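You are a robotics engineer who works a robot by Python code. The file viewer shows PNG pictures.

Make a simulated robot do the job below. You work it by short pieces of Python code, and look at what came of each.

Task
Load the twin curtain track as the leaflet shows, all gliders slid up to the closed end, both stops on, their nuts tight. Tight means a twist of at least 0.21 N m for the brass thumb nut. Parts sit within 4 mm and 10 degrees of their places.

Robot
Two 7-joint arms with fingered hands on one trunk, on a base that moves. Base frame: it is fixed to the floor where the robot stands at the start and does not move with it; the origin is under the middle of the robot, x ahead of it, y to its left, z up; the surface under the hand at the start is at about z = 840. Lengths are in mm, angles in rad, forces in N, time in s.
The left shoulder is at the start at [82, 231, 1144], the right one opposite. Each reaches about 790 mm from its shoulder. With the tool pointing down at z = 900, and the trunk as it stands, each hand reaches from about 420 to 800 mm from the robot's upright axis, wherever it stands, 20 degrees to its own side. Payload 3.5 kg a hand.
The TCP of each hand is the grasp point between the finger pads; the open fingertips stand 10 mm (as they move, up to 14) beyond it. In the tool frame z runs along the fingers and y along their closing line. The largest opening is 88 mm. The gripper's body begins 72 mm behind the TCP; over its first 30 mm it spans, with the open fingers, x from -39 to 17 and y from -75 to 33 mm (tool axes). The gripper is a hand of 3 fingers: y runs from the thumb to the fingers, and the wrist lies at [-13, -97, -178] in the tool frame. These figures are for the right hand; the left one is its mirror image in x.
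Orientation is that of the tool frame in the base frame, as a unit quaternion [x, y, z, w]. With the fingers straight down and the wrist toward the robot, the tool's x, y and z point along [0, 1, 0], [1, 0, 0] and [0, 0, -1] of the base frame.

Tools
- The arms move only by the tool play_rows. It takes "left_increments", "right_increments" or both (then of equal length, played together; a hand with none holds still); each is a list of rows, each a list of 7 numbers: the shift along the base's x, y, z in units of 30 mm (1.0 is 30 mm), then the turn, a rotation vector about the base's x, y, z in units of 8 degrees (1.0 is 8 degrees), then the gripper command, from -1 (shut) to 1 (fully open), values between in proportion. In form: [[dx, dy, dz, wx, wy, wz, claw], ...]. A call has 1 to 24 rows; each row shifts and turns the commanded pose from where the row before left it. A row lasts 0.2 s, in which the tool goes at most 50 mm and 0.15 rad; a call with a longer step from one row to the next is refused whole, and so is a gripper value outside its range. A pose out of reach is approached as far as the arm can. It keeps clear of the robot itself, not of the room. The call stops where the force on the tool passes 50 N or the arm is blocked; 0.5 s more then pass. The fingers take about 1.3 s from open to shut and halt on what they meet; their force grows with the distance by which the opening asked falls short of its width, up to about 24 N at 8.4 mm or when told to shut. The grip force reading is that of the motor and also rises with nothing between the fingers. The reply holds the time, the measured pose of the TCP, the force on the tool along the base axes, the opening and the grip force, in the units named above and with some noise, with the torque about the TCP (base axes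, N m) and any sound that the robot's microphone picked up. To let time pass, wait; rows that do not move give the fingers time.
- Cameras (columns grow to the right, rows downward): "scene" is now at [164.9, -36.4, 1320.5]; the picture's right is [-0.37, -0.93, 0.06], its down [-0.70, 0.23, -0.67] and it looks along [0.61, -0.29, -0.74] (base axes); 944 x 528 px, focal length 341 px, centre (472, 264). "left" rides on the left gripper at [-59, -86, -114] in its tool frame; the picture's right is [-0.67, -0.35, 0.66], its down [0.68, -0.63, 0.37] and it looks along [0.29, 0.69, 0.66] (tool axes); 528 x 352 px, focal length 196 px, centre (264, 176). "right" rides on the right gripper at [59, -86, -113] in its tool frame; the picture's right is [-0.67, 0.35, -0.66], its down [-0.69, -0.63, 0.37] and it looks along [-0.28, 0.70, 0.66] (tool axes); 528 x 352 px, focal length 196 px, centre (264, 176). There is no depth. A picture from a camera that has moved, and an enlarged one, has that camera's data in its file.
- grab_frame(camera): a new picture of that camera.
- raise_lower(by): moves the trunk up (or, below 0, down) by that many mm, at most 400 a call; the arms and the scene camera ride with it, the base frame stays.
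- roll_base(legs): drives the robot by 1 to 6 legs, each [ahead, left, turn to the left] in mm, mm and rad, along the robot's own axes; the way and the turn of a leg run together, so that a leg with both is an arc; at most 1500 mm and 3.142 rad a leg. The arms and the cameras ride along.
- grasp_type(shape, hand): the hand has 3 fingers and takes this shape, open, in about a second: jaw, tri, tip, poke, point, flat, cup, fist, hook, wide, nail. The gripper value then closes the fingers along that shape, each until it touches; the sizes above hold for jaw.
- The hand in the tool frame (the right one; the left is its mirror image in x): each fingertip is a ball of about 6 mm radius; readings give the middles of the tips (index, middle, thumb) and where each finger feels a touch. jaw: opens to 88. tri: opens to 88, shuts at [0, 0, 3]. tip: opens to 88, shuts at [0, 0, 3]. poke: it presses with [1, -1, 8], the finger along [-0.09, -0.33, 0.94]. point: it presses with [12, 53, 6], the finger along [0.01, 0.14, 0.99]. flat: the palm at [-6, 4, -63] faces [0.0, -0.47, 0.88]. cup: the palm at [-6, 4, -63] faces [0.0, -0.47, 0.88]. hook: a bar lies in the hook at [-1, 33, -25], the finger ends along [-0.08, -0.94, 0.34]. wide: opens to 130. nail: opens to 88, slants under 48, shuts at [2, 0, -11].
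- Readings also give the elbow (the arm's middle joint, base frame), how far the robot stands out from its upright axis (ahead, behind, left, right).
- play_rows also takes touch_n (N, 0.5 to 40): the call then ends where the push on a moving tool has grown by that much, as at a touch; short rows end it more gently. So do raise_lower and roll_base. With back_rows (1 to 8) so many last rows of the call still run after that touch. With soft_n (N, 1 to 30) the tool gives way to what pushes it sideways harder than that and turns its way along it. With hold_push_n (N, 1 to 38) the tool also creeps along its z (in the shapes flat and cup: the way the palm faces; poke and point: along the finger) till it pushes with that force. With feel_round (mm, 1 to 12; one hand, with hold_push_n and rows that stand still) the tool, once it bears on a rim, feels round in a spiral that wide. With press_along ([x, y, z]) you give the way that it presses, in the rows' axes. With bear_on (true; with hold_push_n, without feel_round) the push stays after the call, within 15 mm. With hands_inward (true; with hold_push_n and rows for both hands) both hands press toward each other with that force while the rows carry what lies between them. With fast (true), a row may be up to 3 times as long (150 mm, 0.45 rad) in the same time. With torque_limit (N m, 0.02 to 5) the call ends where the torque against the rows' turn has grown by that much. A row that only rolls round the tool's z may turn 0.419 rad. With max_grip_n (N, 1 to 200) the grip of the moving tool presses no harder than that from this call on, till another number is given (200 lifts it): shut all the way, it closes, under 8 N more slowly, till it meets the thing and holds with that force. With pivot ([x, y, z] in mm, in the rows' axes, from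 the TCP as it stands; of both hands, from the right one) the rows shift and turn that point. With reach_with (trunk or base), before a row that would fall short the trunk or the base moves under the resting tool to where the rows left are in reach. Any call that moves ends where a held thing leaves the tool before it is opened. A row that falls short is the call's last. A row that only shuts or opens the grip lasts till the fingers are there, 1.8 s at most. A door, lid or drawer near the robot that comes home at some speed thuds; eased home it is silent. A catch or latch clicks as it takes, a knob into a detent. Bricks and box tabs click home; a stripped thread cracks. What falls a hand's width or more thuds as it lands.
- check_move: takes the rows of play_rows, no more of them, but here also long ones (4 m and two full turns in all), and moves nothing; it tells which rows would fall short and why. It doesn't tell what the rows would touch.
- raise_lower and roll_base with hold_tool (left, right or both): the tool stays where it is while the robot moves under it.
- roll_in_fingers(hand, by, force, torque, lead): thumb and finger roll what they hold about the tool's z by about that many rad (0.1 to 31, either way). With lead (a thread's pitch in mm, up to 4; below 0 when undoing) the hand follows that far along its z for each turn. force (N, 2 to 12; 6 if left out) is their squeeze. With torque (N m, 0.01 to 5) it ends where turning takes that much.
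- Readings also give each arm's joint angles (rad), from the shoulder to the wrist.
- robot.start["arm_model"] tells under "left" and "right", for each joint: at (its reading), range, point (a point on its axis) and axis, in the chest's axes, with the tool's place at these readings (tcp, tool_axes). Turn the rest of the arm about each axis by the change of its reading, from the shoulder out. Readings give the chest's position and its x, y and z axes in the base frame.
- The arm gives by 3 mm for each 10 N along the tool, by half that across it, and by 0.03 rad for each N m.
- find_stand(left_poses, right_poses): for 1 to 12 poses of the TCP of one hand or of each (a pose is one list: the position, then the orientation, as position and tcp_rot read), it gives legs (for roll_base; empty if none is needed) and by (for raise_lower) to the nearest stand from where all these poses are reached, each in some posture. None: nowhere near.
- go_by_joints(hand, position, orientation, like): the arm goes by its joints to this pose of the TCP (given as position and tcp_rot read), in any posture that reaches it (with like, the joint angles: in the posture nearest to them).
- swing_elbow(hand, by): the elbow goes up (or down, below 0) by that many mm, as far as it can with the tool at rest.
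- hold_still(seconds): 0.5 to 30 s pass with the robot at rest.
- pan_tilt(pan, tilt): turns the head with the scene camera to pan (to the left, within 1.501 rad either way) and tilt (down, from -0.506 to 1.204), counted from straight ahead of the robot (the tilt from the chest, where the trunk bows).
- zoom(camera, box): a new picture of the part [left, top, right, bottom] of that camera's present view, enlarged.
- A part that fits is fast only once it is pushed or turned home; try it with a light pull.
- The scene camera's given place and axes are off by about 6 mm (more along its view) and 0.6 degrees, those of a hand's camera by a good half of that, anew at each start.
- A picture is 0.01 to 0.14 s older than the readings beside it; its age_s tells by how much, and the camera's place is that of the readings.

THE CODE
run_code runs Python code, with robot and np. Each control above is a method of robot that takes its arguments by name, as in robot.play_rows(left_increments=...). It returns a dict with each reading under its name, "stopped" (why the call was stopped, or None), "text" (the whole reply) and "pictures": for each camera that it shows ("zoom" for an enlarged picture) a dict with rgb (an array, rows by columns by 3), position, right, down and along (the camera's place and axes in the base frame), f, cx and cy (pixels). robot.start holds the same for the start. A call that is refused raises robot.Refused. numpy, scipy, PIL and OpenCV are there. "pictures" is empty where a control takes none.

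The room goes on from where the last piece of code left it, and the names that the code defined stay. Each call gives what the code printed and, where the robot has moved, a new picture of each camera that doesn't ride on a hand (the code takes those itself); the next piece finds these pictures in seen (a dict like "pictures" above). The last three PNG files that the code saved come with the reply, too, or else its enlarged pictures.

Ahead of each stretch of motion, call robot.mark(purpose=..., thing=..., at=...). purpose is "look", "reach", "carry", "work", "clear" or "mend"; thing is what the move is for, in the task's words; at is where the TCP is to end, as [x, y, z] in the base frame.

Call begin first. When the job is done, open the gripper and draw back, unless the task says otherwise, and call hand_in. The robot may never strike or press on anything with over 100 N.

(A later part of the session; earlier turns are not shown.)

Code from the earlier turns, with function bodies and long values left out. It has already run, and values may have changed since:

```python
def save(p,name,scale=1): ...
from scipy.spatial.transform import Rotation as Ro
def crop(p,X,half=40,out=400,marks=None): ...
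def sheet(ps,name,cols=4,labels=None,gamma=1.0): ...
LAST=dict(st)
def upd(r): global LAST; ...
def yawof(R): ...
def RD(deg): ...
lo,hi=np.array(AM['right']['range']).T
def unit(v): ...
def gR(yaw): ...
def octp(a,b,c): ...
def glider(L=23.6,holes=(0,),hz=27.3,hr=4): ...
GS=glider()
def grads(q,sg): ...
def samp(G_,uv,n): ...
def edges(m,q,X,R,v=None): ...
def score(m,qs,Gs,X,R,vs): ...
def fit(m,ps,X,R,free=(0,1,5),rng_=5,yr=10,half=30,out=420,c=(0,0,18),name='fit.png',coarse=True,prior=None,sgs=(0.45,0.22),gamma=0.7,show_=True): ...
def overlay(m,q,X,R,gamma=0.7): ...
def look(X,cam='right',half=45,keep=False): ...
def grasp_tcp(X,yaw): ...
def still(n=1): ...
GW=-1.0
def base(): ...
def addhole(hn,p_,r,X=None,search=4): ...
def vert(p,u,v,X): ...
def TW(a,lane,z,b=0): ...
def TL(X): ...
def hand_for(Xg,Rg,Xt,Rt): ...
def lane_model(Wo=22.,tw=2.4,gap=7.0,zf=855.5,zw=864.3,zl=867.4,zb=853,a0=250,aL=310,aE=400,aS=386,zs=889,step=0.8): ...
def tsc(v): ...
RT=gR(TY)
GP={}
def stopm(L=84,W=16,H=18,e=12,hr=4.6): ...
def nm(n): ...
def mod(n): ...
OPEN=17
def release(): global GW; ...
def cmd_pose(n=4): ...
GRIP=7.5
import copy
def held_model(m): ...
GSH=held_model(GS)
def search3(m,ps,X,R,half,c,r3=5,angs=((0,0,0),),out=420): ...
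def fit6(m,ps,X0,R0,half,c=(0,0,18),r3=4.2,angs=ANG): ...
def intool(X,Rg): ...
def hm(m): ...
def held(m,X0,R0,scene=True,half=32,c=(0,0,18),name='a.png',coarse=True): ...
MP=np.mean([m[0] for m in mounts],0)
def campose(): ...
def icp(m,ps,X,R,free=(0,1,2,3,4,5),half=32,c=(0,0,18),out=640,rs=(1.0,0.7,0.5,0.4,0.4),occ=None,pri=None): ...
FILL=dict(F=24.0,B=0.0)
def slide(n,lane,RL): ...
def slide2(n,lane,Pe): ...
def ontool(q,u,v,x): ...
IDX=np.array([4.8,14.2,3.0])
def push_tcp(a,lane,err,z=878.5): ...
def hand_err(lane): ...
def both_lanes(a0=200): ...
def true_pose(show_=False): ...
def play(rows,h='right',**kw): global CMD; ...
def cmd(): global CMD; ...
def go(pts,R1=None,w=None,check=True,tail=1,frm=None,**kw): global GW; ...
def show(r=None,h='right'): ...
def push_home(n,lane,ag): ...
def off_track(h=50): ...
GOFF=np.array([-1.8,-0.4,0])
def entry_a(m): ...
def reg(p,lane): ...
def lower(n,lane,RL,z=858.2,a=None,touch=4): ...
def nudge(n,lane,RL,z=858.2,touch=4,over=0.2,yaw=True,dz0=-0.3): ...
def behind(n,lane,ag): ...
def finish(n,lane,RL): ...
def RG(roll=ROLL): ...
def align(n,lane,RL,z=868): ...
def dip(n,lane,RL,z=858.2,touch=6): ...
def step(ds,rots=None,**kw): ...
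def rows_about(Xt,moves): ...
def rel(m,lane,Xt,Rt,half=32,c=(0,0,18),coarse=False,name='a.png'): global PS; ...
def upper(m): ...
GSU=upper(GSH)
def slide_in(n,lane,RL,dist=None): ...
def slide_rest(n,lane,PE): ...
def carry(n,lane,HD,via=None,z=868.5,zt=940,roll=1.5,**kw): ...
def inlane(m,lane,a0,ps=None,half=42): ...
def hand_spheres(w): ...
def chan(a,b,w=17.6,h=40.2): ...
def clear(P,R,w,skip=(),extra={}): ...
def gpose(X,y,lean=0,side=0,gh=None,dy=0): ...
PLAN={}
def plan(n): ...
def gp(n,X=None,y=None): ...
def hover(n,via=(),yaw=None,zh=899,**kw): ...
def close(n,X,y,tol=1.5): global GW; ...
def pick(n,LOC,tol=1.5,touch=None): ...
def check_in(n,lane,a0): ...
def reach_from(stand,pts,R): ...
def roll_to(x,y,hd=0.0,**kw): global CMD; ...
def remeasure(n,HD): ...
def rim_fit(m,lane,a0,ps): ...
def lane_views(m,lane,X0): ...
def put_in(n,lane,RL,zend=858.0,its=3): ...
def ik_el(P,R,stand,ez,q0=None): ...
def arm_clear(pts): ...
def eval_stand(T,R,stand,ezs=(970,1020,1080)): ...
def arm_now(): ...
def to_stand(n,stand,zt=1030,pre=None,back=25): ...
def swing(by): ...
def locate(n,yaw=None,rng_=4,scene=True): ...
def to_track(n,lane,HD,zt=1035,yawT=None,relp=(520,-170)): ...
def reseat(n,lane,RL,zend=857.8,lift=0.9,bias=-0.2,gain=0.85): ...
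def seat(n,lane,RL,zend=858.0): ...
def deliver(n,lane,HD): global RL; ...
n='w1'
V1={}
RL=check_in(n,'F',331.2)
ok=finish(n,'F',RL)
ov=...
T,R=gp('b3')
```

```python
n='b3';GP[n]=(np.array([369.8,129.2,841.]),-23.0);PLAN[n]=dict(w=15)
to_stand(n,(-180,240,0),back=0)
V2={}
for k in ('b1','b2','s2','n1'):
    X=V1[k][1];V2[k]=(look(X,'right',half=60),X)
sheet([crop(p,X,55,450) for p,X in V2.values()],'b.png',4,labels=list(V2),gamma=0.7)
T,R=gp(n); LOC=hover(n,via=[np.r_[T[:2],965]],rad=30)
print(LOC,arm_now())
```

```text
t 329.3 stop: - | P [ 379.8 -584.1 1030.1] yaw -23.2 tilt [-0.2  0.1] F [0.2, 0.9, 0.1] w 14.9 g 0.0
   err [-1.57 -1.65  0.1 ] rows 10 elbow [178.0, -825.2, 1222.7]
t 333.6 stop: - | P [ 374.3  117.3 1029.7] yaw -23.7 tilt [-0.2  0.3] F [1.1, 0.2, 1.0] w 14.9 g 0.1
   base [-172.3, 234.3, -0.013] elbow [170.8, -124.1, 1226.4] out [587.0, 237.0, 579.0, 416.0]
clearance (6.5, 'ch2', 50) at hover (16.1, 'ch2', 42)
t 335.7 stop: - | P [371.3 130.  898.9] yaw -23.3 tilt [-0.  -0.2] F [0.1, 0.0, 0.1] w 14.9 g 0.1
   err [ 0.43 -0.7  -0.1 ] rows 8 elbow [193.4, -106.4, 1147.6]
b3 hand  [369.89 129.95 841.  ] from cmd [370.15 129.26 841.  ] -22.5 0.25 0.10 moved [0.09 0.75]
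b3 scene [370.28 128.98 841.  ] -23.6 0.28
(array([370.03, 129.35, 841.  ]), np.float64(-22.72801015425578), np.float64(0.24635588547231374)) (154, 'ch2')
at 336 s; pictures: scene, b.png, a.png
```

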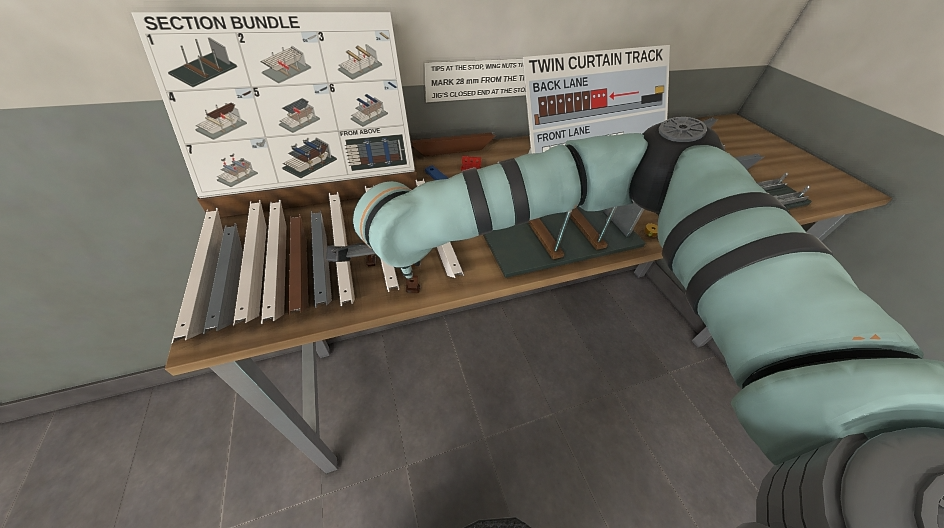

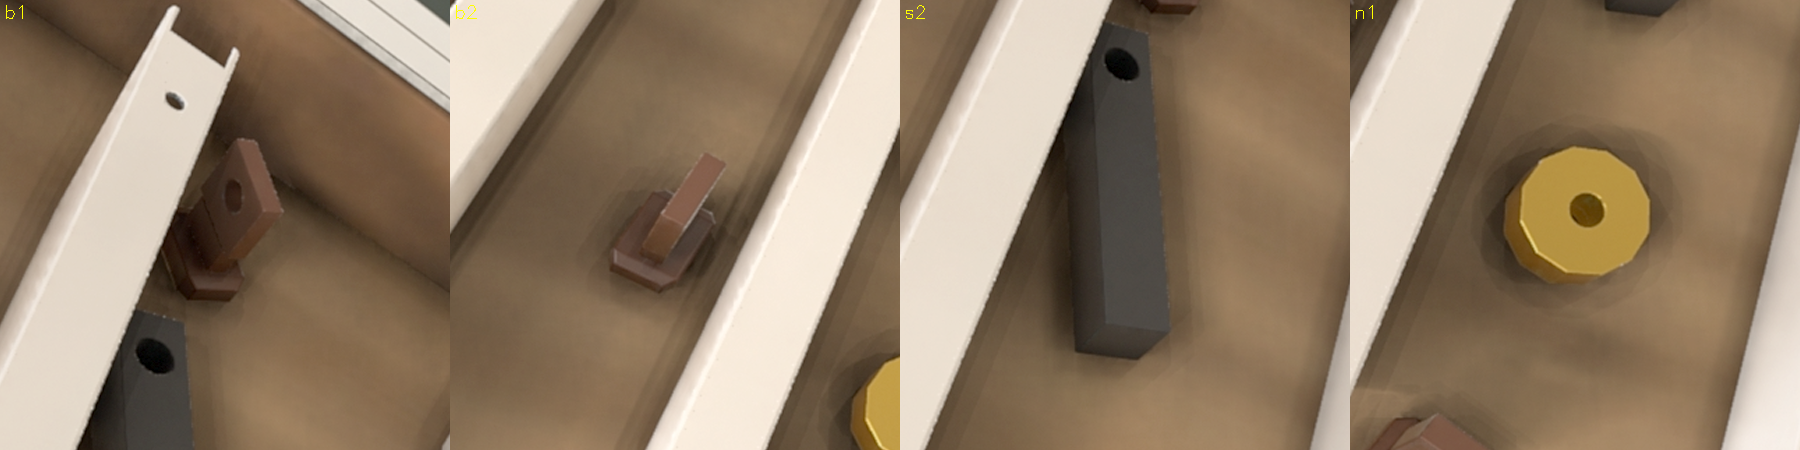

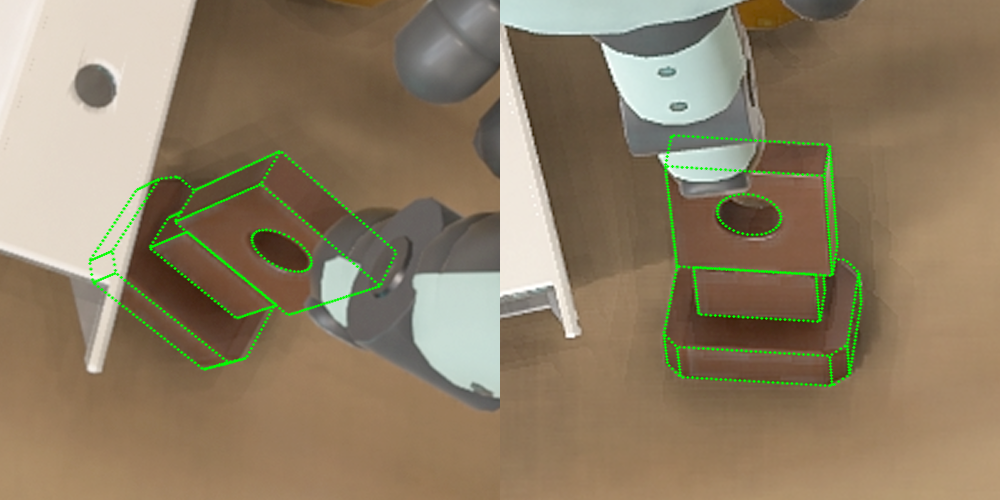

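```python
HD=pick(n,LOC,touch=2.5);print(HD)
```

```text
t 337.6 stop: - | P [370.7 130.9 864.5] yaw -22.8 tilt [0.1 0.1] F [-0.1, -0.2, 0.0] w 14.9 g 0.0
   err [-0.4   0.05 -0.5 ] rows 5 elbow [193.3, -106.7, 1129.7]
off in tool axes [-0.38  1.64  1.94] score 0.16
NOT CLOSED
None
at 338 s; pictures: scene, a.png
```

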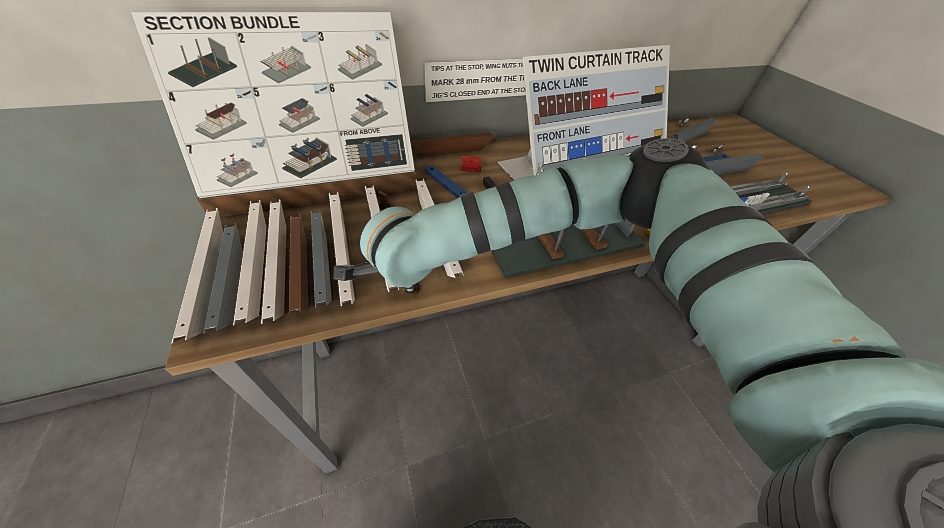

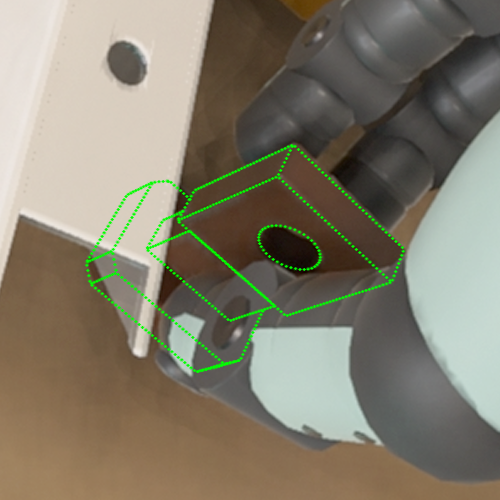

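```python
HD=close(n,*GP[n],tol=2.2);print(HD)
```

```text
off in tool axes [-0.4   1.59  1.94] score 0.16
t 338.7 stop: - | P [370.7 130.8 864.5] yaw -22.8 tilt [0.1 0.1] F [-1.0, -1.0, -0.8] w 2.0 g 7.6
   > right_mean force: [0.08, 0.05, 0.7]
   > right_touch: [[5.4, 3.1, 2.7], [-8.7, 2.9, 2.6], [-0.4, -2.3, 2.9]]
held, score 0.16
    in tool [-1.48  3.79 22.71] [-2.58 -0.17  0.21]
(array([-1.48,  3.79, 22.71]), array([[-1.  ,  0.  ,  0.  ],
       [ 0.  ,  1.  ,  0.04],
       [-0.  ,  0.04, -1.  ]]))
at 339 s; pictures: scene, a.png
```

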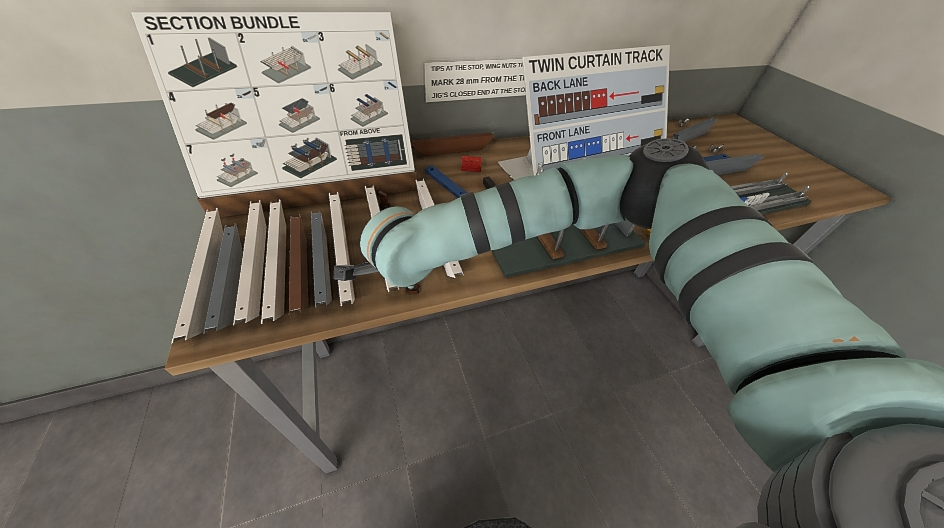

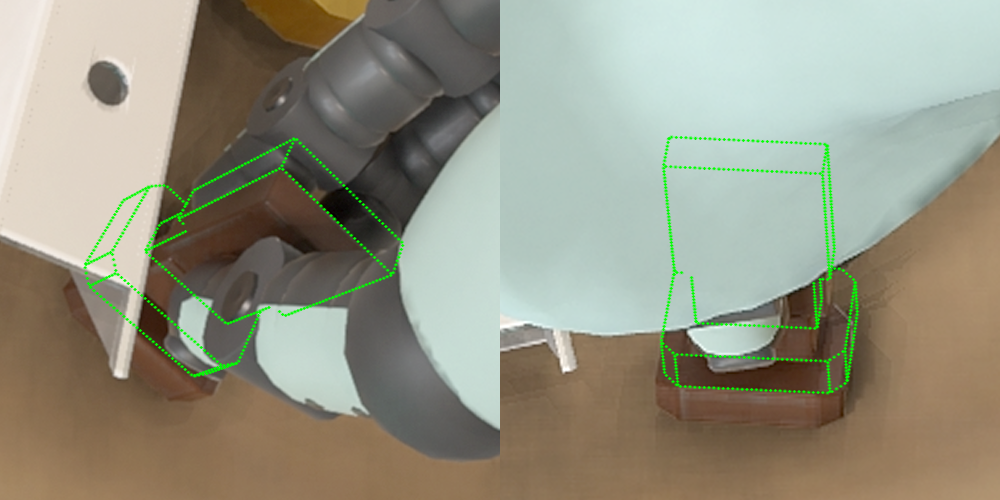

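```python
K,R,_=campose();X0=K+R@[-2,-1,23.];R0=R@np.diag([-1,1,-1.])
ps=[look(X0+[0,0,18],half=36),look(X0+[0,0,18],'scene',half=32)]
X3,Rg,sc,ov=fit6(hm(GS),ps,X0,R0,32,r3=3,angs=[(a,0,b) for a in np.arange(-12,9,4) for b in (-5,0,5)]);sheet(ov,'a.png',2,gamma=0.7);print(sc,X3)
HD=intool(X3,Rg)
```

```text
0.15588208487953828 [371.21 132.43 847.06]
    in tool [ 1.67 -0.18 17.44] [-1.5   1.26  0.7 ]
at 339 s; pictures: a.png
```

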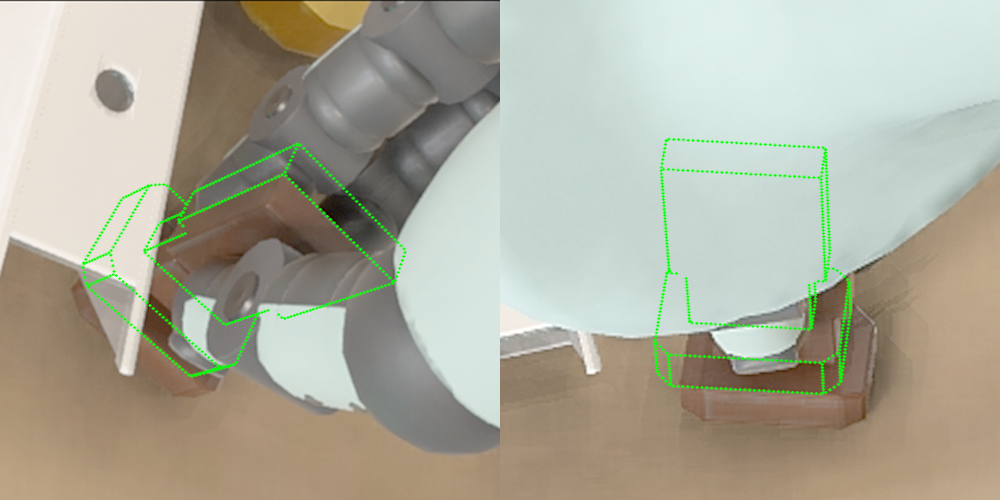

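```python
qs=[crop(p,X0+[0,0,18],32,600) for p in ps]
sheet([overlay(hm(GS),q,X0,R0) for q in qs],'a.png',2,gamma=0.7)
```

```text
at 339 s; pictures: a.png
```

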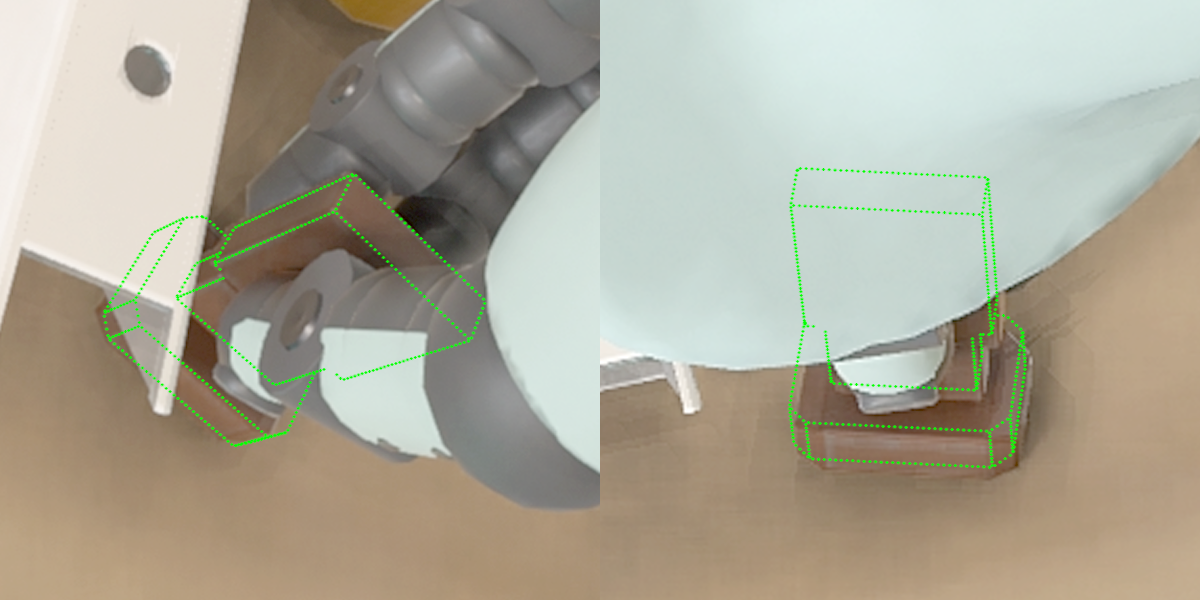

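```python
HD=(np.array([-2.3,-1.4,23.3]),np.diag([-1,1,-1.])@Ro.from_euler('x',-2,degrees=True).as_matrix())
ok=deliver(n,'B',HD);print(ok,FILL)
```

```text
t 341.1 stop: - | P [ 345.    58.8 1035.6] yaw -3.9 tilt [ 0.2 -0. ] F [0.2, -0.5, 0.3] w 0.5 g 7.3
   > right_touch: [[4.8, 2.2, 3.7], [-8.7, 2.8, 2.6], [-0.9, -2.9, 2.9]]
   err [-0.45  1.35  0.6 ] rows 10 elbow [119.4, -209.1, 1207.9]
t 345.4 stop: - | P [ 355.8 -638.4 1036. ] yaw -3.8 tilt [0.  0.2] F [0.2, 0.6, -0.8] w 1.4 g 7.1
   > right_touch: [[5.8, 3.7, 3.2], [-10.4, 2.8, 3.1], [-0.1, -2.6, 3.0]]
   base [-157.9, -463.3, -0.016] elbow [130.9, -904.2, 1206.9] out [560.0, 239.0, 577.0, 503.0]
held now [-1.19 -1.57 24.8 ] [-6.51  2.01  2.9 ] score 0.26
t 347.9 stop: - | P [ 383.8 -813.3  893.9] yaw -6.1 tilt [ 6.2 -2.9] F [0.3, 0.6, -0.1] w 1.5 g 8.2
   > right_mean force: [-0.04, -0.03, -0.05]
   > right_touch: [[5.9, 2.7, 3.0], [-10.1, 2.9, 3.3], [1.0, -2.5, 3.3]]
   err [-1.89 -1.22  0.63] rows 10 elbow [48.0, -973.8, 1144.8]
lane shift hand [0.39 1.1 ] scene [ 0.23 -0.14] | part a,b,z [329.76  -3.73 871.24] rot [-5.27  1.3   0.19] score 0.21 rms 0.11
    in tool [ 1.34 -3.36 22.38] [-11.78   3.51   3.03]
t 348.7 stop: - | P [ 387.5 -811.5  888.2] yaw -6.0 tilt [ 6.2 -2.8] F [-0.4, -0.8, -0.3] w 1.5 g 7.1
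   > right_touch: [[6.6, 1.7, 3.3], [-9.0, 2.7, 2.7], [1.1, -3.6, 2.6]]
lane shift hand [-0.02  0.23] scene [ 0.31 -0.02] | part a,b,z [330.     1.84 864.57] rot [-3.93  0.96 -0.86] score 0.21 rms 0.12
    in tool [-0.78 -1.39 23.67] [-10.44   3.14   1.88]
t 349.5 stop: - | P [ 386.8 -812.3  889.5] yaw -6.0 tilt [ 6.4 -2.9] F [-0.2, -0.2, 0.3] w 1.5 g 7.8
   > right_touch: [[5.6, 2.4, 3.1], [-9.1, 3.0, 3.3], [0.3, -2.9, 3.2]]
lane shift hand [ 0.68 -0.72] scene [ 0.27 -0.09] | part a,b,z [330.3    0.94 866.27] rot [-4.53  0.97  0.9 ] score 0.20 rms 0.12
    in tool [-0.27 -1.68 23.21] [-11.17   3.24   3.58]
t 350.7 stop: - | P [ 385.  -812.   880.6] yaw -6.0 tilt [ 6.2 -2.8] F [0.4, -0.2, 0.7] w 1.5 g 7.8
   > right_touch: [[5.6, 1.9, 2.8], [-9.0, 2.7, 2.5], [0.4, -3.0, 3.5]]
in lane [  0.16 330.3   -0.6  856.5   -2.  ] -> [330.33  -0.53 856.43] [-1.76 -0.59  2.36] rms 0.11
    in tool [-0.43 -1.37 24.21] [-8.18  1.83  5.14]
seated True [1.187, 1.489, -1.258, 1.97, 1.025, -1.038, 1.527]
t 351.9 stop: - | P [ 385.1 -812.1  880.9] yaw -6.0 tilt [ 6.2 -2.8] F [0.2, -0.5, 0.0] w 15.7 g 0.0
   > right_mean force: [-0.09, -0.04, -0.08]
t 353.3 stop: - | P [ 370.6 -837.4  880.5] yaw -3.6 tilt [0.5 5. ] F [-0.4, -0.4, -0.3] w 16.2 g 0.0
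   err [-0.82 -0.32 -0.57] rows 5 elbow [27.4, -979.1, 1156.3]
stands at [329.5    0.05 856.9 ] 0.25
t 355.6 stop: - | P [ 374.2 -801.2  880.8] yaw -3.1 tilt [-0.1  5.1] F [0.0, -0.7, -0.3] w 16.2 g 0.1
   err [ 0.63  0.12 -0.27] rows 9 elbow [45.4, -972.2, 1150.3]
t 358.3 stop: - | P [ 386.  -592.7  881.3] yaw -3.6 tilt [0.2 5.1] F [-0.3, 0.4, -0.3] w 16.2 g 0.1
   err [-0.15  0.    0.23] rows 12 elbow [164.0, -873.4, 1109.9]
t 359.9 stop: stopped in row 5 (right hand): the force on the tool changed by as much as was asked; the  | P [ 386.2 -584.8  880.8] yaw -3.7 tilt [0.6 4.8] F [0.0, -1.6, -0.3] w 16.3 g 0.0
   > right_touch: [[8.6, 14.8, 2.7], -, -]
   err [-0.61 -3.08 -0.27] rows 5 elbow [170.4, -865.7, 1107.5]
ball at [ 97.09  60.11 878.27] expected 99.9
True {'F': 246.5, 'B': 96.0}
at 360 s; pictures: scene, b.png, a.png
```

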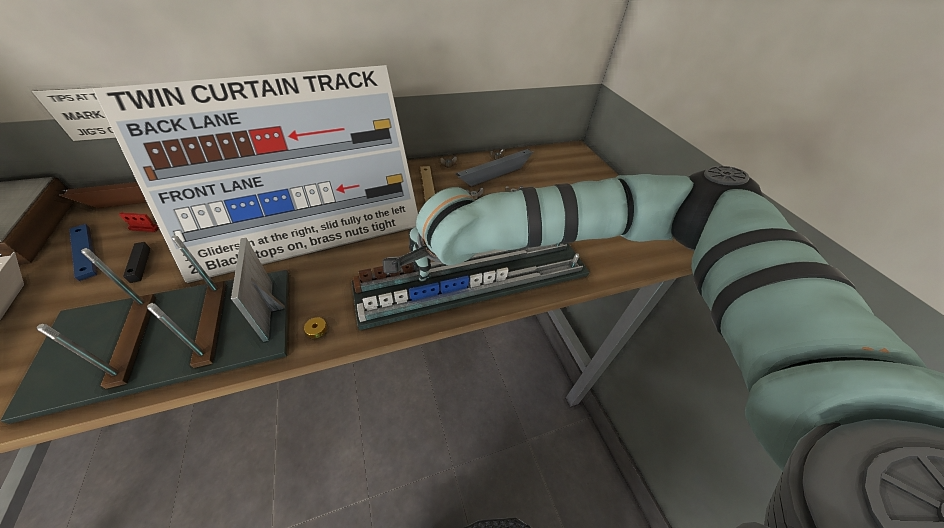

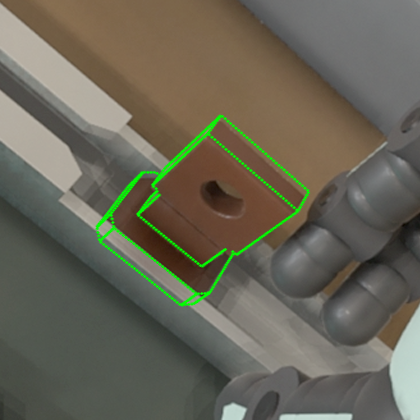

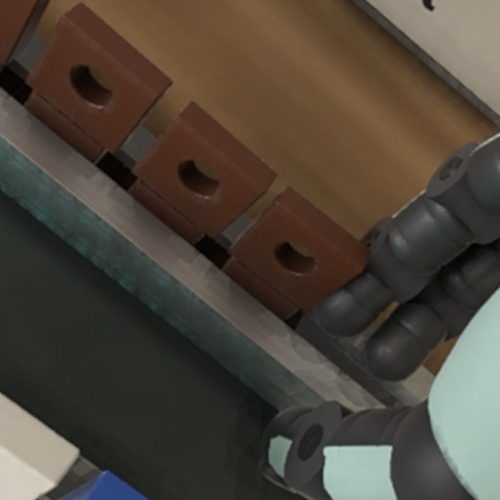

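```python
for st in [(-160,-466,0),(-160,-560,0),(-120,-600,0),(-120,-620,10),(-200,-620,0),(-100,-500,0)]:
    for a,yw in ((330,86.5),(120,40)):
        T=TW(a,'B',881);R=RD(yw);out=[]
        for ez in (1020,1080,1150):
            q,e,m,pts=ik_el(T,R,st,ez);out.append('ez%d ey%d e%.0f m%.2f q%s'%(pts[3][2],pts[3][1],e,m,np.round(q,1)))
        print(st,a,yw,' | '.join(out))
print(lo,hi)
```

```text
(-160, -466, 0) 330 86.5 ez1020 ey-914 e0 m0.51 q[ 0.9  1.  -0.4  1.2  2.3 -2.  -0.7] | ez1080 ey-935 e0 m0.29 q[ 1.1  1.2 -0.9  1.2  2.6 -1.6 -0.9] | ez1140 ey-931 e1 m0.00 q[ 1.4  1.3 -1.5  1.2  2.9 -1.4 -1.2]
(-160, -466, 0) 120 40 ez1020 ey-883 e0 m0.75 q[ 1.   0.9 -0.8  1.8  1.5 -1.3  0.6] | ez1079 ey-895 e0 m0.74 q[ 1.2  1.  -1.1  1.8  1.5 -1.   0.6] | ez1150 ey-886 e0 m0.74 q[ 1.6  1.1 -1.6  1.8  1.5 -0.7  0.7]
(-160, -560, 0) 330 86.5 ez1020 ey-996 e0 m0.61 q[ 1.   1.  -0.5  1.4  2.3 -1.7 -0.6] | ez1080 ey-1013 e0 m0.43 q[ 1.2  1.1 -1.   1.4  2.4 -1.4 -0.8] | ez1150 ey-1006 e0 m0.13 q[ 1.5  1.2 -1.6  1.4  2.7 -1.2 -1. ]
(-160, -560, 0) 120 40 ez1020 ey-914 e0 m0.82 q[ 1.2  0.7 -0.9  1.7  1.3 -1.4  0.8] | ez1080 ey-924 e0 m0.82 q[ 1.4  0.8 -1.2  1.7  1.4 -1.1  0.9] | ez1150 ey-913 e0 m0.81 q[ 1.7  0.9 -1.6  1.7  1.4 -0.8  0.9]
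(-120, -600, 0) 330 86.5 ez1020 ey-1051 e0 m0.67 q[ 0.9  1.  -0.6  1.6  2.2 -1.6 -0.4] | ez1080 ey-1065 e0 m0.55 q[ 1.1  1.2 -1.   1.6  2.3 -1.3 -0.6] | ez1149 ey-1058 e0 m0.32 q[ 1.5  1.3 -1.5  1.6  2.5 -1.  -0.9]
(-120, -600, 0) 120 40 ez1020 ey-939 e0 m0.71 q[ 1.2  0.7 -1.   1.8  1.3 -1.4  1. ] | ez1080 ey-946 e0 m0.70 q[ 1.4  0.8 -1.3  1.8  1.3 -1.2  1.1] | ez1149 ey-934 e0 m0.70 q[ 1.7  0.8 -1.6  1.8  1.3 -0.9  1.2]
(-120, -620, 10) 330 86.5 ez1020 ey-1073 e0 m0.69 q[ 0.6  1.2 -0.3  1.8  2.2 -1.5 -0.4] | ez1080 ey-1086 e0 m0.60 q[ 0.8  1.4 -0.7  1.8  2.3 -1.2 -0.5] | ez1149 ey-1080 e0 m0.43 q[ 1.2  1.5 -1.3  1.8  2.4 -1.  -0.8]
(-120, -620, 10) 120 40 ez1020 ey-950 e0 m0.55 q[ 1.1  0.8 -0.9  2.   1.3 -1.5  1.2] | ez1080 ey-956 e0 m0.55 q[ 1.3  0.9 -1.2  2.   1.2 -1.3  1.3] | ez1149 ey-943 e0 m0.54 q[ 1.6  1.  -1.6  2.   1.2 -1.   1.4]
(-200, -620, 0) 330 86.5 ez1020 ey-1002 e0 m0.70 q[ 1.1  0.8 -0.6  1.2  2.2 -1.7 -0.5] | ez1080 ey-1022 e0 m0.45 q[ 1.3  0.9 -1.1  1.2  2.4 -1.4 -0.7] | ez1149 ey-1012 e0 m0.05 q[ 1.6  1.  -1.7  1.2  2.8 -1.1 -1. ]
(-200, -620, 0) 120 40 ez1019 ey-902 e0 m0.87 q[ 1.3  0.5 -0.9  1.4  1.3 -1.3  0.7] | ez1080 ey-915 e0 m0.99 q[ 1.5  0.6 -1.2  1.4  1.4 -1.1  0.8] | ez1150 ey-902 e0 m0.92 q[ 1.7  0.6 -1.6  1.4  1.5 -0.8  0.8]
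(-100, -500, 0) 330 86.5 ez1020 ey-984 e0 m0.52 q[ 0.7  1.1 -0.4  1.6  2.3 -1.8 -0.6] | ez1080 ey-999 e0 m0.40 q[ 0.9  1.3 -0.7  1.6  2.5 -1.5 -0.8] | ez1150 ey-995 e0 m0.18 q[ 1.3  1.5 -1.4  1.6  2.7 -1.2 -1.1]
(-100, -500, 0) 120 40 ez1020 ey-923 e0 m0.50 q[ 1.   0.9 -0.8  2.   1.4 -1.4  0.9] | ez1079 ey-932 e0 m0.49 q[ 1.2  1.1 -1.1  2.   1.3 -1.1  0.9] | ez1150 ey-922 e0 m0.49 q[ 1.6  1.1 -1.5  2.   1.3 -0.9  1. ]
[-1.15 -0.4  -2.57  0.03 -2.86 -2.86 -3.  ] [2.97 2.57 2.57 2.51 2.86 2.86 3.  ]
at 360 s; pictures: none, as the robot has not moved
```

```python
print(GOFF,IDX,OPEN,GRIP); print([k for k in LAST if k.startswith('right')])
n='b2';GP[n]=(np.array([459.9,184.6,841.]),-98.5)
def epose(X,y,gh=22.5,mid=(0,-0.5,3)):
    R=RD(y+90);return np.array(X)+[0,0,gh]-R@np.array(mid,float),R
def to_stand2(T,R,stand,thing,w,zt=1030,pre=None,xmax=470):
    b=base();Rz=Ro.from_euler('z',b[2]-np.radians(stand[2])).as_matrix()
    Tr=Rz@(np.r_[T[:2],zt]-[stand[0],stand[1],0])+[b[0],b[1],0];Tr[0]=min(Tr[0],xmax)
    robot.mark(purpose='reach',thing=thing,at=T.tolist())
    go((off_track(60) if pre is None else pre)+[Tr],Rz@R,w=w,rad=45,rs=(0.25,1),tail=0,acc=12)
    roll_to(*stand)
T,R=epose(*GP[n]);print(T,eval_stand(T,R,(-95,295,0),ezs=(1080,1150)))
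to_stand2(T,R,(-95,295,0),nm(n),w=50)
r=upd(robot.grasp_type(shape='tip',hand='right'));GW=1.0;print(r['text'])
p=robot.grab_frame(camera='right')['pictures']['right'];save(p,'a.png',2)
```

```text
[-1.8 -0.4  0. ] [ 4.8 14.2  3. ] 17 7.5
['right_position', 'right_tcp_rot', 'right_ft_force', 'right_wrist_torque', 'right_width', 'right_grasp_force', 'right_shape', 'right_fingertips', 'right_touch', 'right_joint angles', 'right_elbow', "right joints allow a turn about the tool's z of"]
[460.39 184.53 866.5 ] ez1079: e0 m0.68 q4 1.8 (108, 'ch2') | ez1149: e0 m0.68 q4 1.8 (108, 'ch2')
t 361.9 stop: - | P [ 397.  -581.1 1030.3] yaw -9.2 tilt [-0.1  0.2] F [0.0, 0.4, 0.7] w 47.9 g 0.0
   err [1.34 1.45 0.3 ] rows 8 elbow [180.3, -844.2, 1200.0]
t 366.4 stop: - | P [ 462.9  180.9 1030.6] yaw -9.2 tilt [-0.1  0.3] F [0.1, 0.2, 0.0] w 48.5 g 0.0
   base [-94.6, 304.4, -0.006] elbow [241.3, -70.9, 1206.5] out [617.0, 240.0, 560.0, 443.0]
time_s: 367.3
left_position: [243.5, 696.6, 1121.6]
left_tcp_rot: [0.711, 0.703, 0.001, 0.001]
left_ft_force: [0.3, 1.6, 0.0]
left_wrist_torque: [0.01, 0.02, 0.02]
left_width: 87.7
left_grasp_force: 0.1
left_shape: jaw
left_fingertips: [[-5.3, 48.8, 1.9], [8.6, 49.9, 3.1], [-0.5, -50.3, 2.0]]
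left_joint angles: [1.841, 2.431, -1.243, 2.337, 2.292, -1.414, 0.798]
left_elbow: [-134.6, 800.7, 1214.6]
right_position: [461.9, 181.3, 1030.1]
right_tcp_rot: [0.761, 0.648, 0.002, -0.002]
right_ft_force: [0.4, 0.5, -0.5]
right_wrist_torque: [-0.02, 0.01, -0.03]
right_width: 83.6
right_grasp_force: 0.0
right_shape: tip
right_fingertips: [[0.1, 48.7, 1.5], [-7.5, -3.0, -37.2], [-0.5, -50.4, 1.4]]
right_joint angles: [1.801, 0.97, -1.292, 1.874, 1.717, -1.81, 2.033]
right_elbow: [241.3, -70.9, 1206.5]
trunk travel left (down, up): [-202.0, 253.0]
robot x, y, heading: [-94.7, 304.0, -0.006]
stands out: [617.0, 240.0, 561.0, 442.0]
chest position: [-63.0, 291.7, 1124.6]
chest axes: [[0.9837, -0.0084, -0.1797], [0.0102, 0.9999, 0.0088], [0.1796, -0.0105, 0.9837]]
head pan, tilt: [-0.386, 0.67]
at 367 s; pictures: scene, a.png
```

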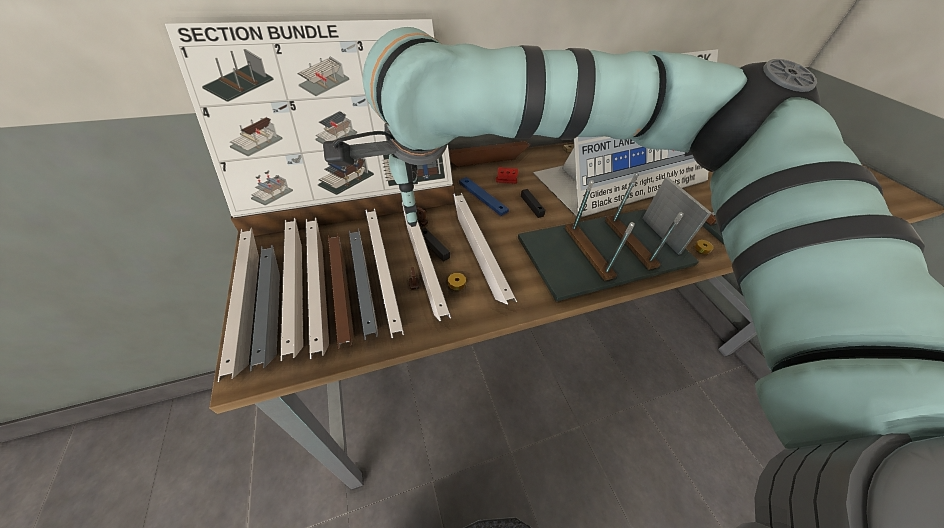

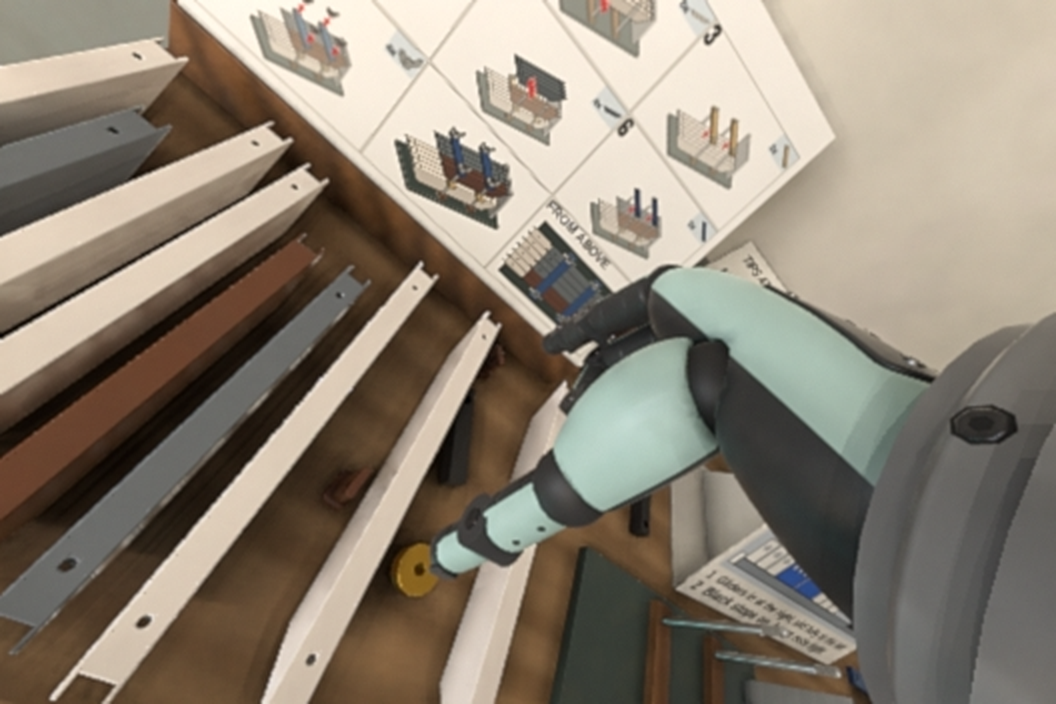

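```python
T,R=epose(*GP[n]);robot.mark(purpose='reach',thing=nm(n),at=T.tolist())
go([np.r_[T[:2],965],np.r_[T[:2],899]],R,w=30,rad=30,rs=(0,0.7),vmax=36,acc=10,gs=(0,0.8))
print(LAST['right_fingertips'])
LOC=locate(n);print(LOC)
X=LOC[0]+[0,0,50];sheet([crop(look(X,c,half=70),X,65,600) for c in('right','scene')],'b.png',2,gamma=0.7)
```

```text
t 370.3 stop: - | P [461.4 183.8 900.3] yaw -8.4 tilt [ 0.3 -0. ] F [1.0, -0.1, -0.3] w 28.6 g 0.1
   err [ 1.01 -0.73  1.3 ] rows 8 elbow [253.1, -73.8, 1127.7]
[[0.0, 21.2, 4.8], [-7.1, -3.7, -40.2], [1.8, -21.9, 2.7]]
b2 hand  [460.67 186.24 841.  ] from cmd [458.79 186.68 841.  ] -98.7 0.28 0.10 moved [0.77 1.64]
b2 scene [459.72 184.93 841.  ] -97.5 0.23
(array([459.79, 185.84, 841.  ]), np.float64(-98.60873366753157), np.float64(0.28008129745264637))
at 370 s; pictures: scene, a.png, b.png
```

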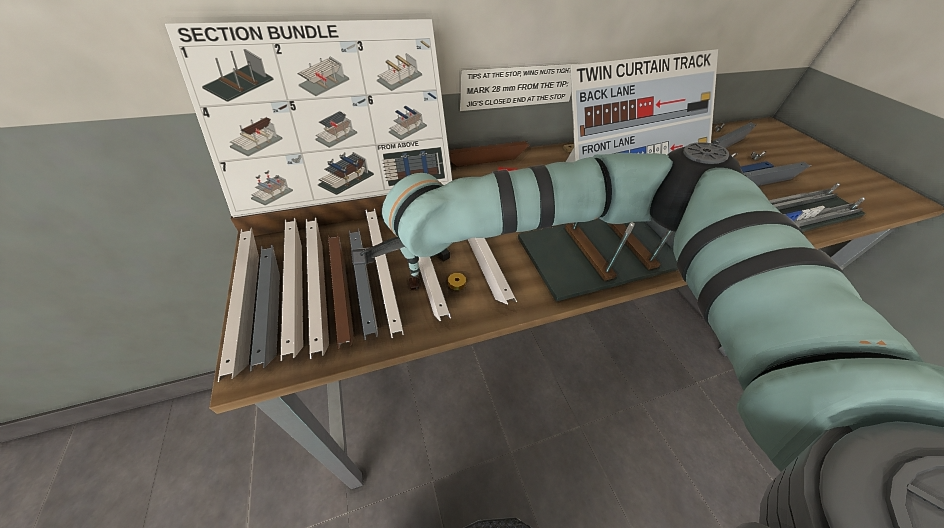

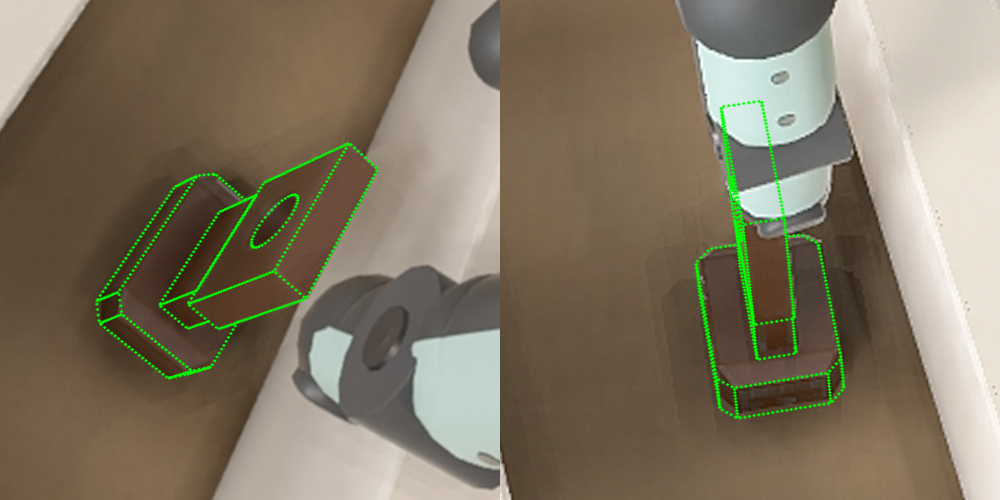

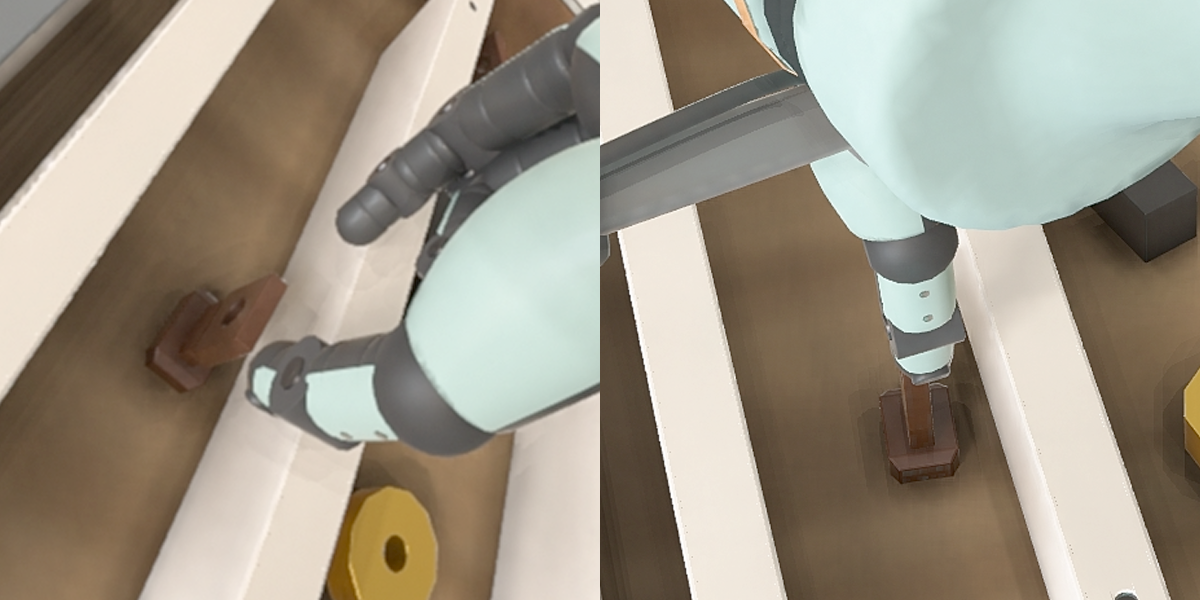

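```python
GP[n]=(np.array([459.7,186.0,841.]),-98.5);T,R=epose(*GP[n],mid=(0.2,-0.4,3));P=cmd()
r=go([np.r_[T[:2],P[2]-8],T],R,acc=8,vmax=12,rad=5,rs=(0,0.6),touch_n=2.5);print(LAST['right_fingertips'])
X=GP[n][0];ph=look(X+[0,0,18],half=38);psn=look(X+[0,0,18],'scene',half=32)
X2,R2,sc,o=fit(GS,[ph],X,gR(-98.5),rng_=3,yr=2.5,half=32,show_=False);X2,R2,rms,o=icp(GS,[ph],X2,R2,free=(0,1,5),half=32)
K,Rk,_=campose();print('in tool',Rk.T@(X2+[0,0,22.5]-K),yawof(R2),sc)
sheet(o+[crop(psn,X+[0,0,18],32,500)],'a.png',2,gamma=0.8)
```

```text
t 372.2 stop: - | P [459.9 185.8 866.7] yaw -8.5 tilt [-0.3 -0.1] F [0.6, -0.2, -0.4] w 28.6 g 0.1
   err [-0.17  0.06  0.2 ] rows 5 elbow [255.7, -67.0, 1106.8]
[[0.0, 21.2, 4.8], [-7.1, -3.7, -40.2], [1.8, -21.9, 2.7]]
in tool [-0.43  0.4   3.12] -98.89735532182833 0.25697701998289896
at 372 s; pictures: scene, a.png
```

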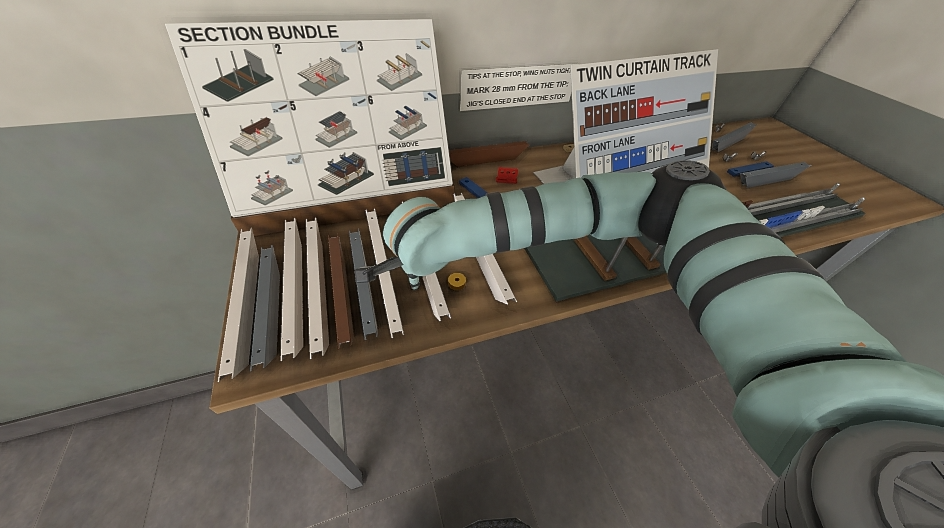

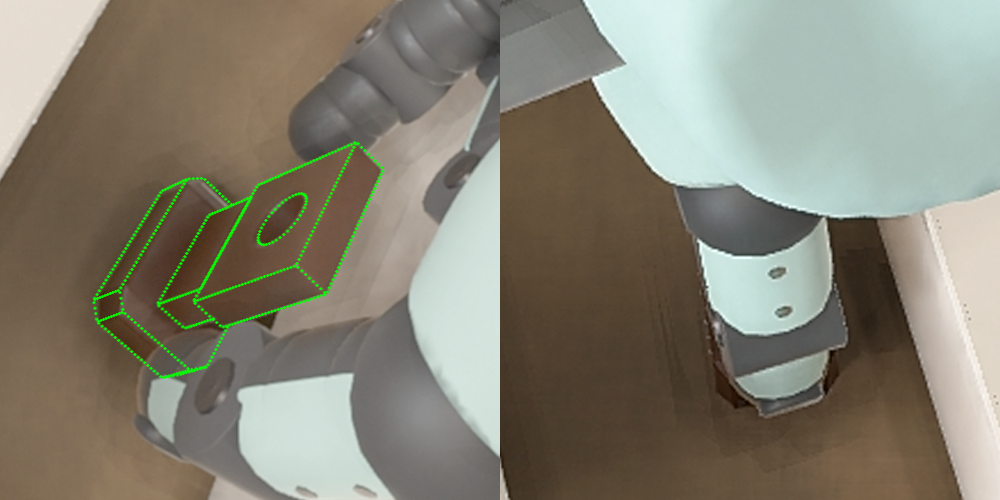

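```python
GW=-1.0;play(still(1),max_grip_n=GRIP);print(LAST['right_fingertips'])
ph=look(X2+[0,0,18],half=38)
X3,R3,sc,ov=fit6(GS,[ph],X2,R2,32,r3=2,angs=[(a,0,b) for a in (-4,0,4) for b in (-6,0,6)])
X3,R3,rms,ov=icp(GS,[ph],X3,R3,half=32);print(X3,sc,rms,np.degrees(Ro.from_matrix(R2.T@R3).as_rotvec()))
sheet(ov+[crop(look(X+[0,0,18],'scene',half=32),X+[0,0,18],32,500)],'a.png',2,gamma=0.8)
K,Rk,_=campose();HD=(Rk.T@(X3-K),Rk.T@R3);print(HD)
```

```text
t 373.5 stop: - | P [459.9 185.9 866.7] yaw -8.5 tilt [-0.3 -0.1] F [0.3, -0.8, -0.8] w 16.1 g 7.6
   > right_mean force: [0.16, 0.14, 0.11]
   > right_touch: [[-0.5, 9.6, 2.9], -, [0.1, -10.0, 1.9]]
[[-0.1, 13.0, 2.6], [-7.8, -2.7, -43.1], [0.3, -14.6, 2.1]]
[459.42 185.28 840.2 ] 0.21654783815421963 0.11375115500485489 [-0.58 -1.67  0.57]
(array([-1.23,  0.75, 26.5 ]), array([[-0.  , -1.  , -0.01],
       [-1.  ,  0.  ,  0.02],
       [-0.02,  0.01, -1.  ]]))
at 373 s; pictures: scene, a.png
```

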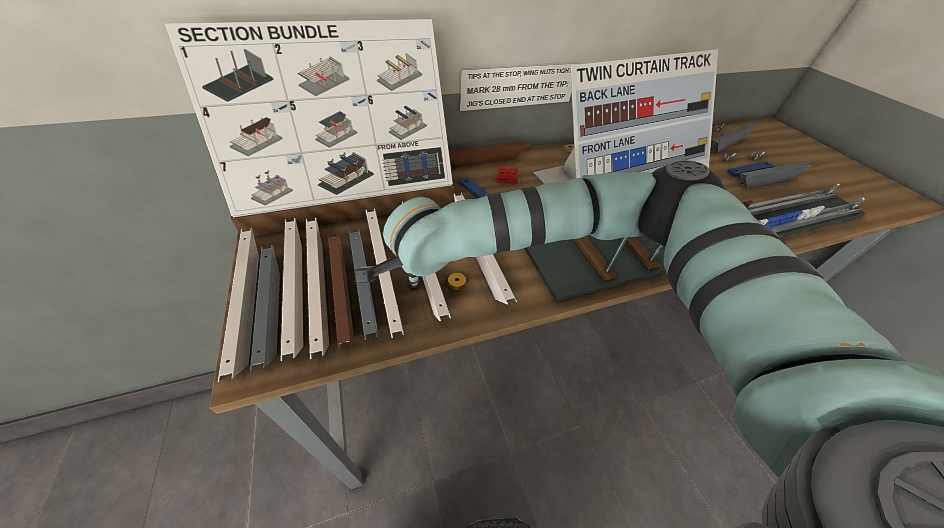

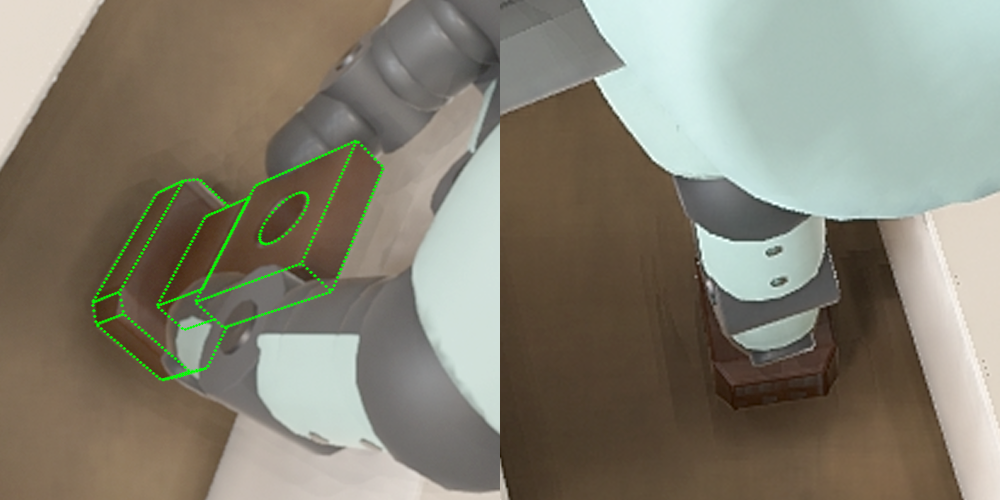

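```python
GSH0,GSU0=GSH,GSU
def masked(m,k):
    h=copy.copy(m);h.P=m.P[k];h.T=m.T[k];return h
GSE=masked(GS,~((GS.P[:,0]>7)&(GS.P[:,2]>6.2)&(GS.P[:,2]<30)));GSEU=upper(GSE)
GSH,GSU=GSE,GSEU
HD=(np.array([-0.4,0.0,25.7]),HD[1])
robot.mark(purpose='carry',thing=nm(n)+' to the back lane',at=TW(330,'B',882).tolist())
P=cmd();r=go([P+[0,0,70]],None,acc=8,vmax=25,tail=0)
def remeasure2(HD):
    K,R,_=campose();X0=K+R@HD[0];R0=R@HD[1];ps=[look(X0+R0@[0,0,18],half=36)]
    X,Rg,sc,ov=fit6(GSE,ps,X0,R0,32,r3=2.4,angs=[(a,0,b) for a in(-8,-4,0,4,8) for b in (-8,-4,0,4,8)]);X,Rg,rms,ov=icp(GSE,ps,X,Rg,half=32);sheet(ov,'b.png',1)
    Xt=R.T@(X-K);Rt=R.T@Rg;d=unit(Xt+[0,0,-18]-MP);Xt=Xt+d*(np.clip(Xt[2],HD[0][2]-1,HD[0][2]+1)-Xt[2])/d[2]
    print('held now',Xt,np.degrees(Ro.from_matrix(HD[1].T@Rt).as_rotvec()),'score %.2f'%sc);return Xt,Rt
HD2=remeasure2(HD)
```

```text
t 375.1 stop: - | P [460.3 183.6 937.4] yaw -8.5 tilt [-0.3 -0.1] F [-1.0, -0.8, -1.2] w 16.1 g 7.0
   > right_touch: [[-0.3, 10.5, 3.0], -, [0.1, -9.2, 2.1]]
   err [ 0.23 -2.14  0.9 ] rows 6 elbow [252.9, -68.1, 1150.5]
held now [-1.41  0.54 26.7 ] [-0.31 -0.96 -1.53] score 0.38
at 375 s; pictures: scene, b.png
```

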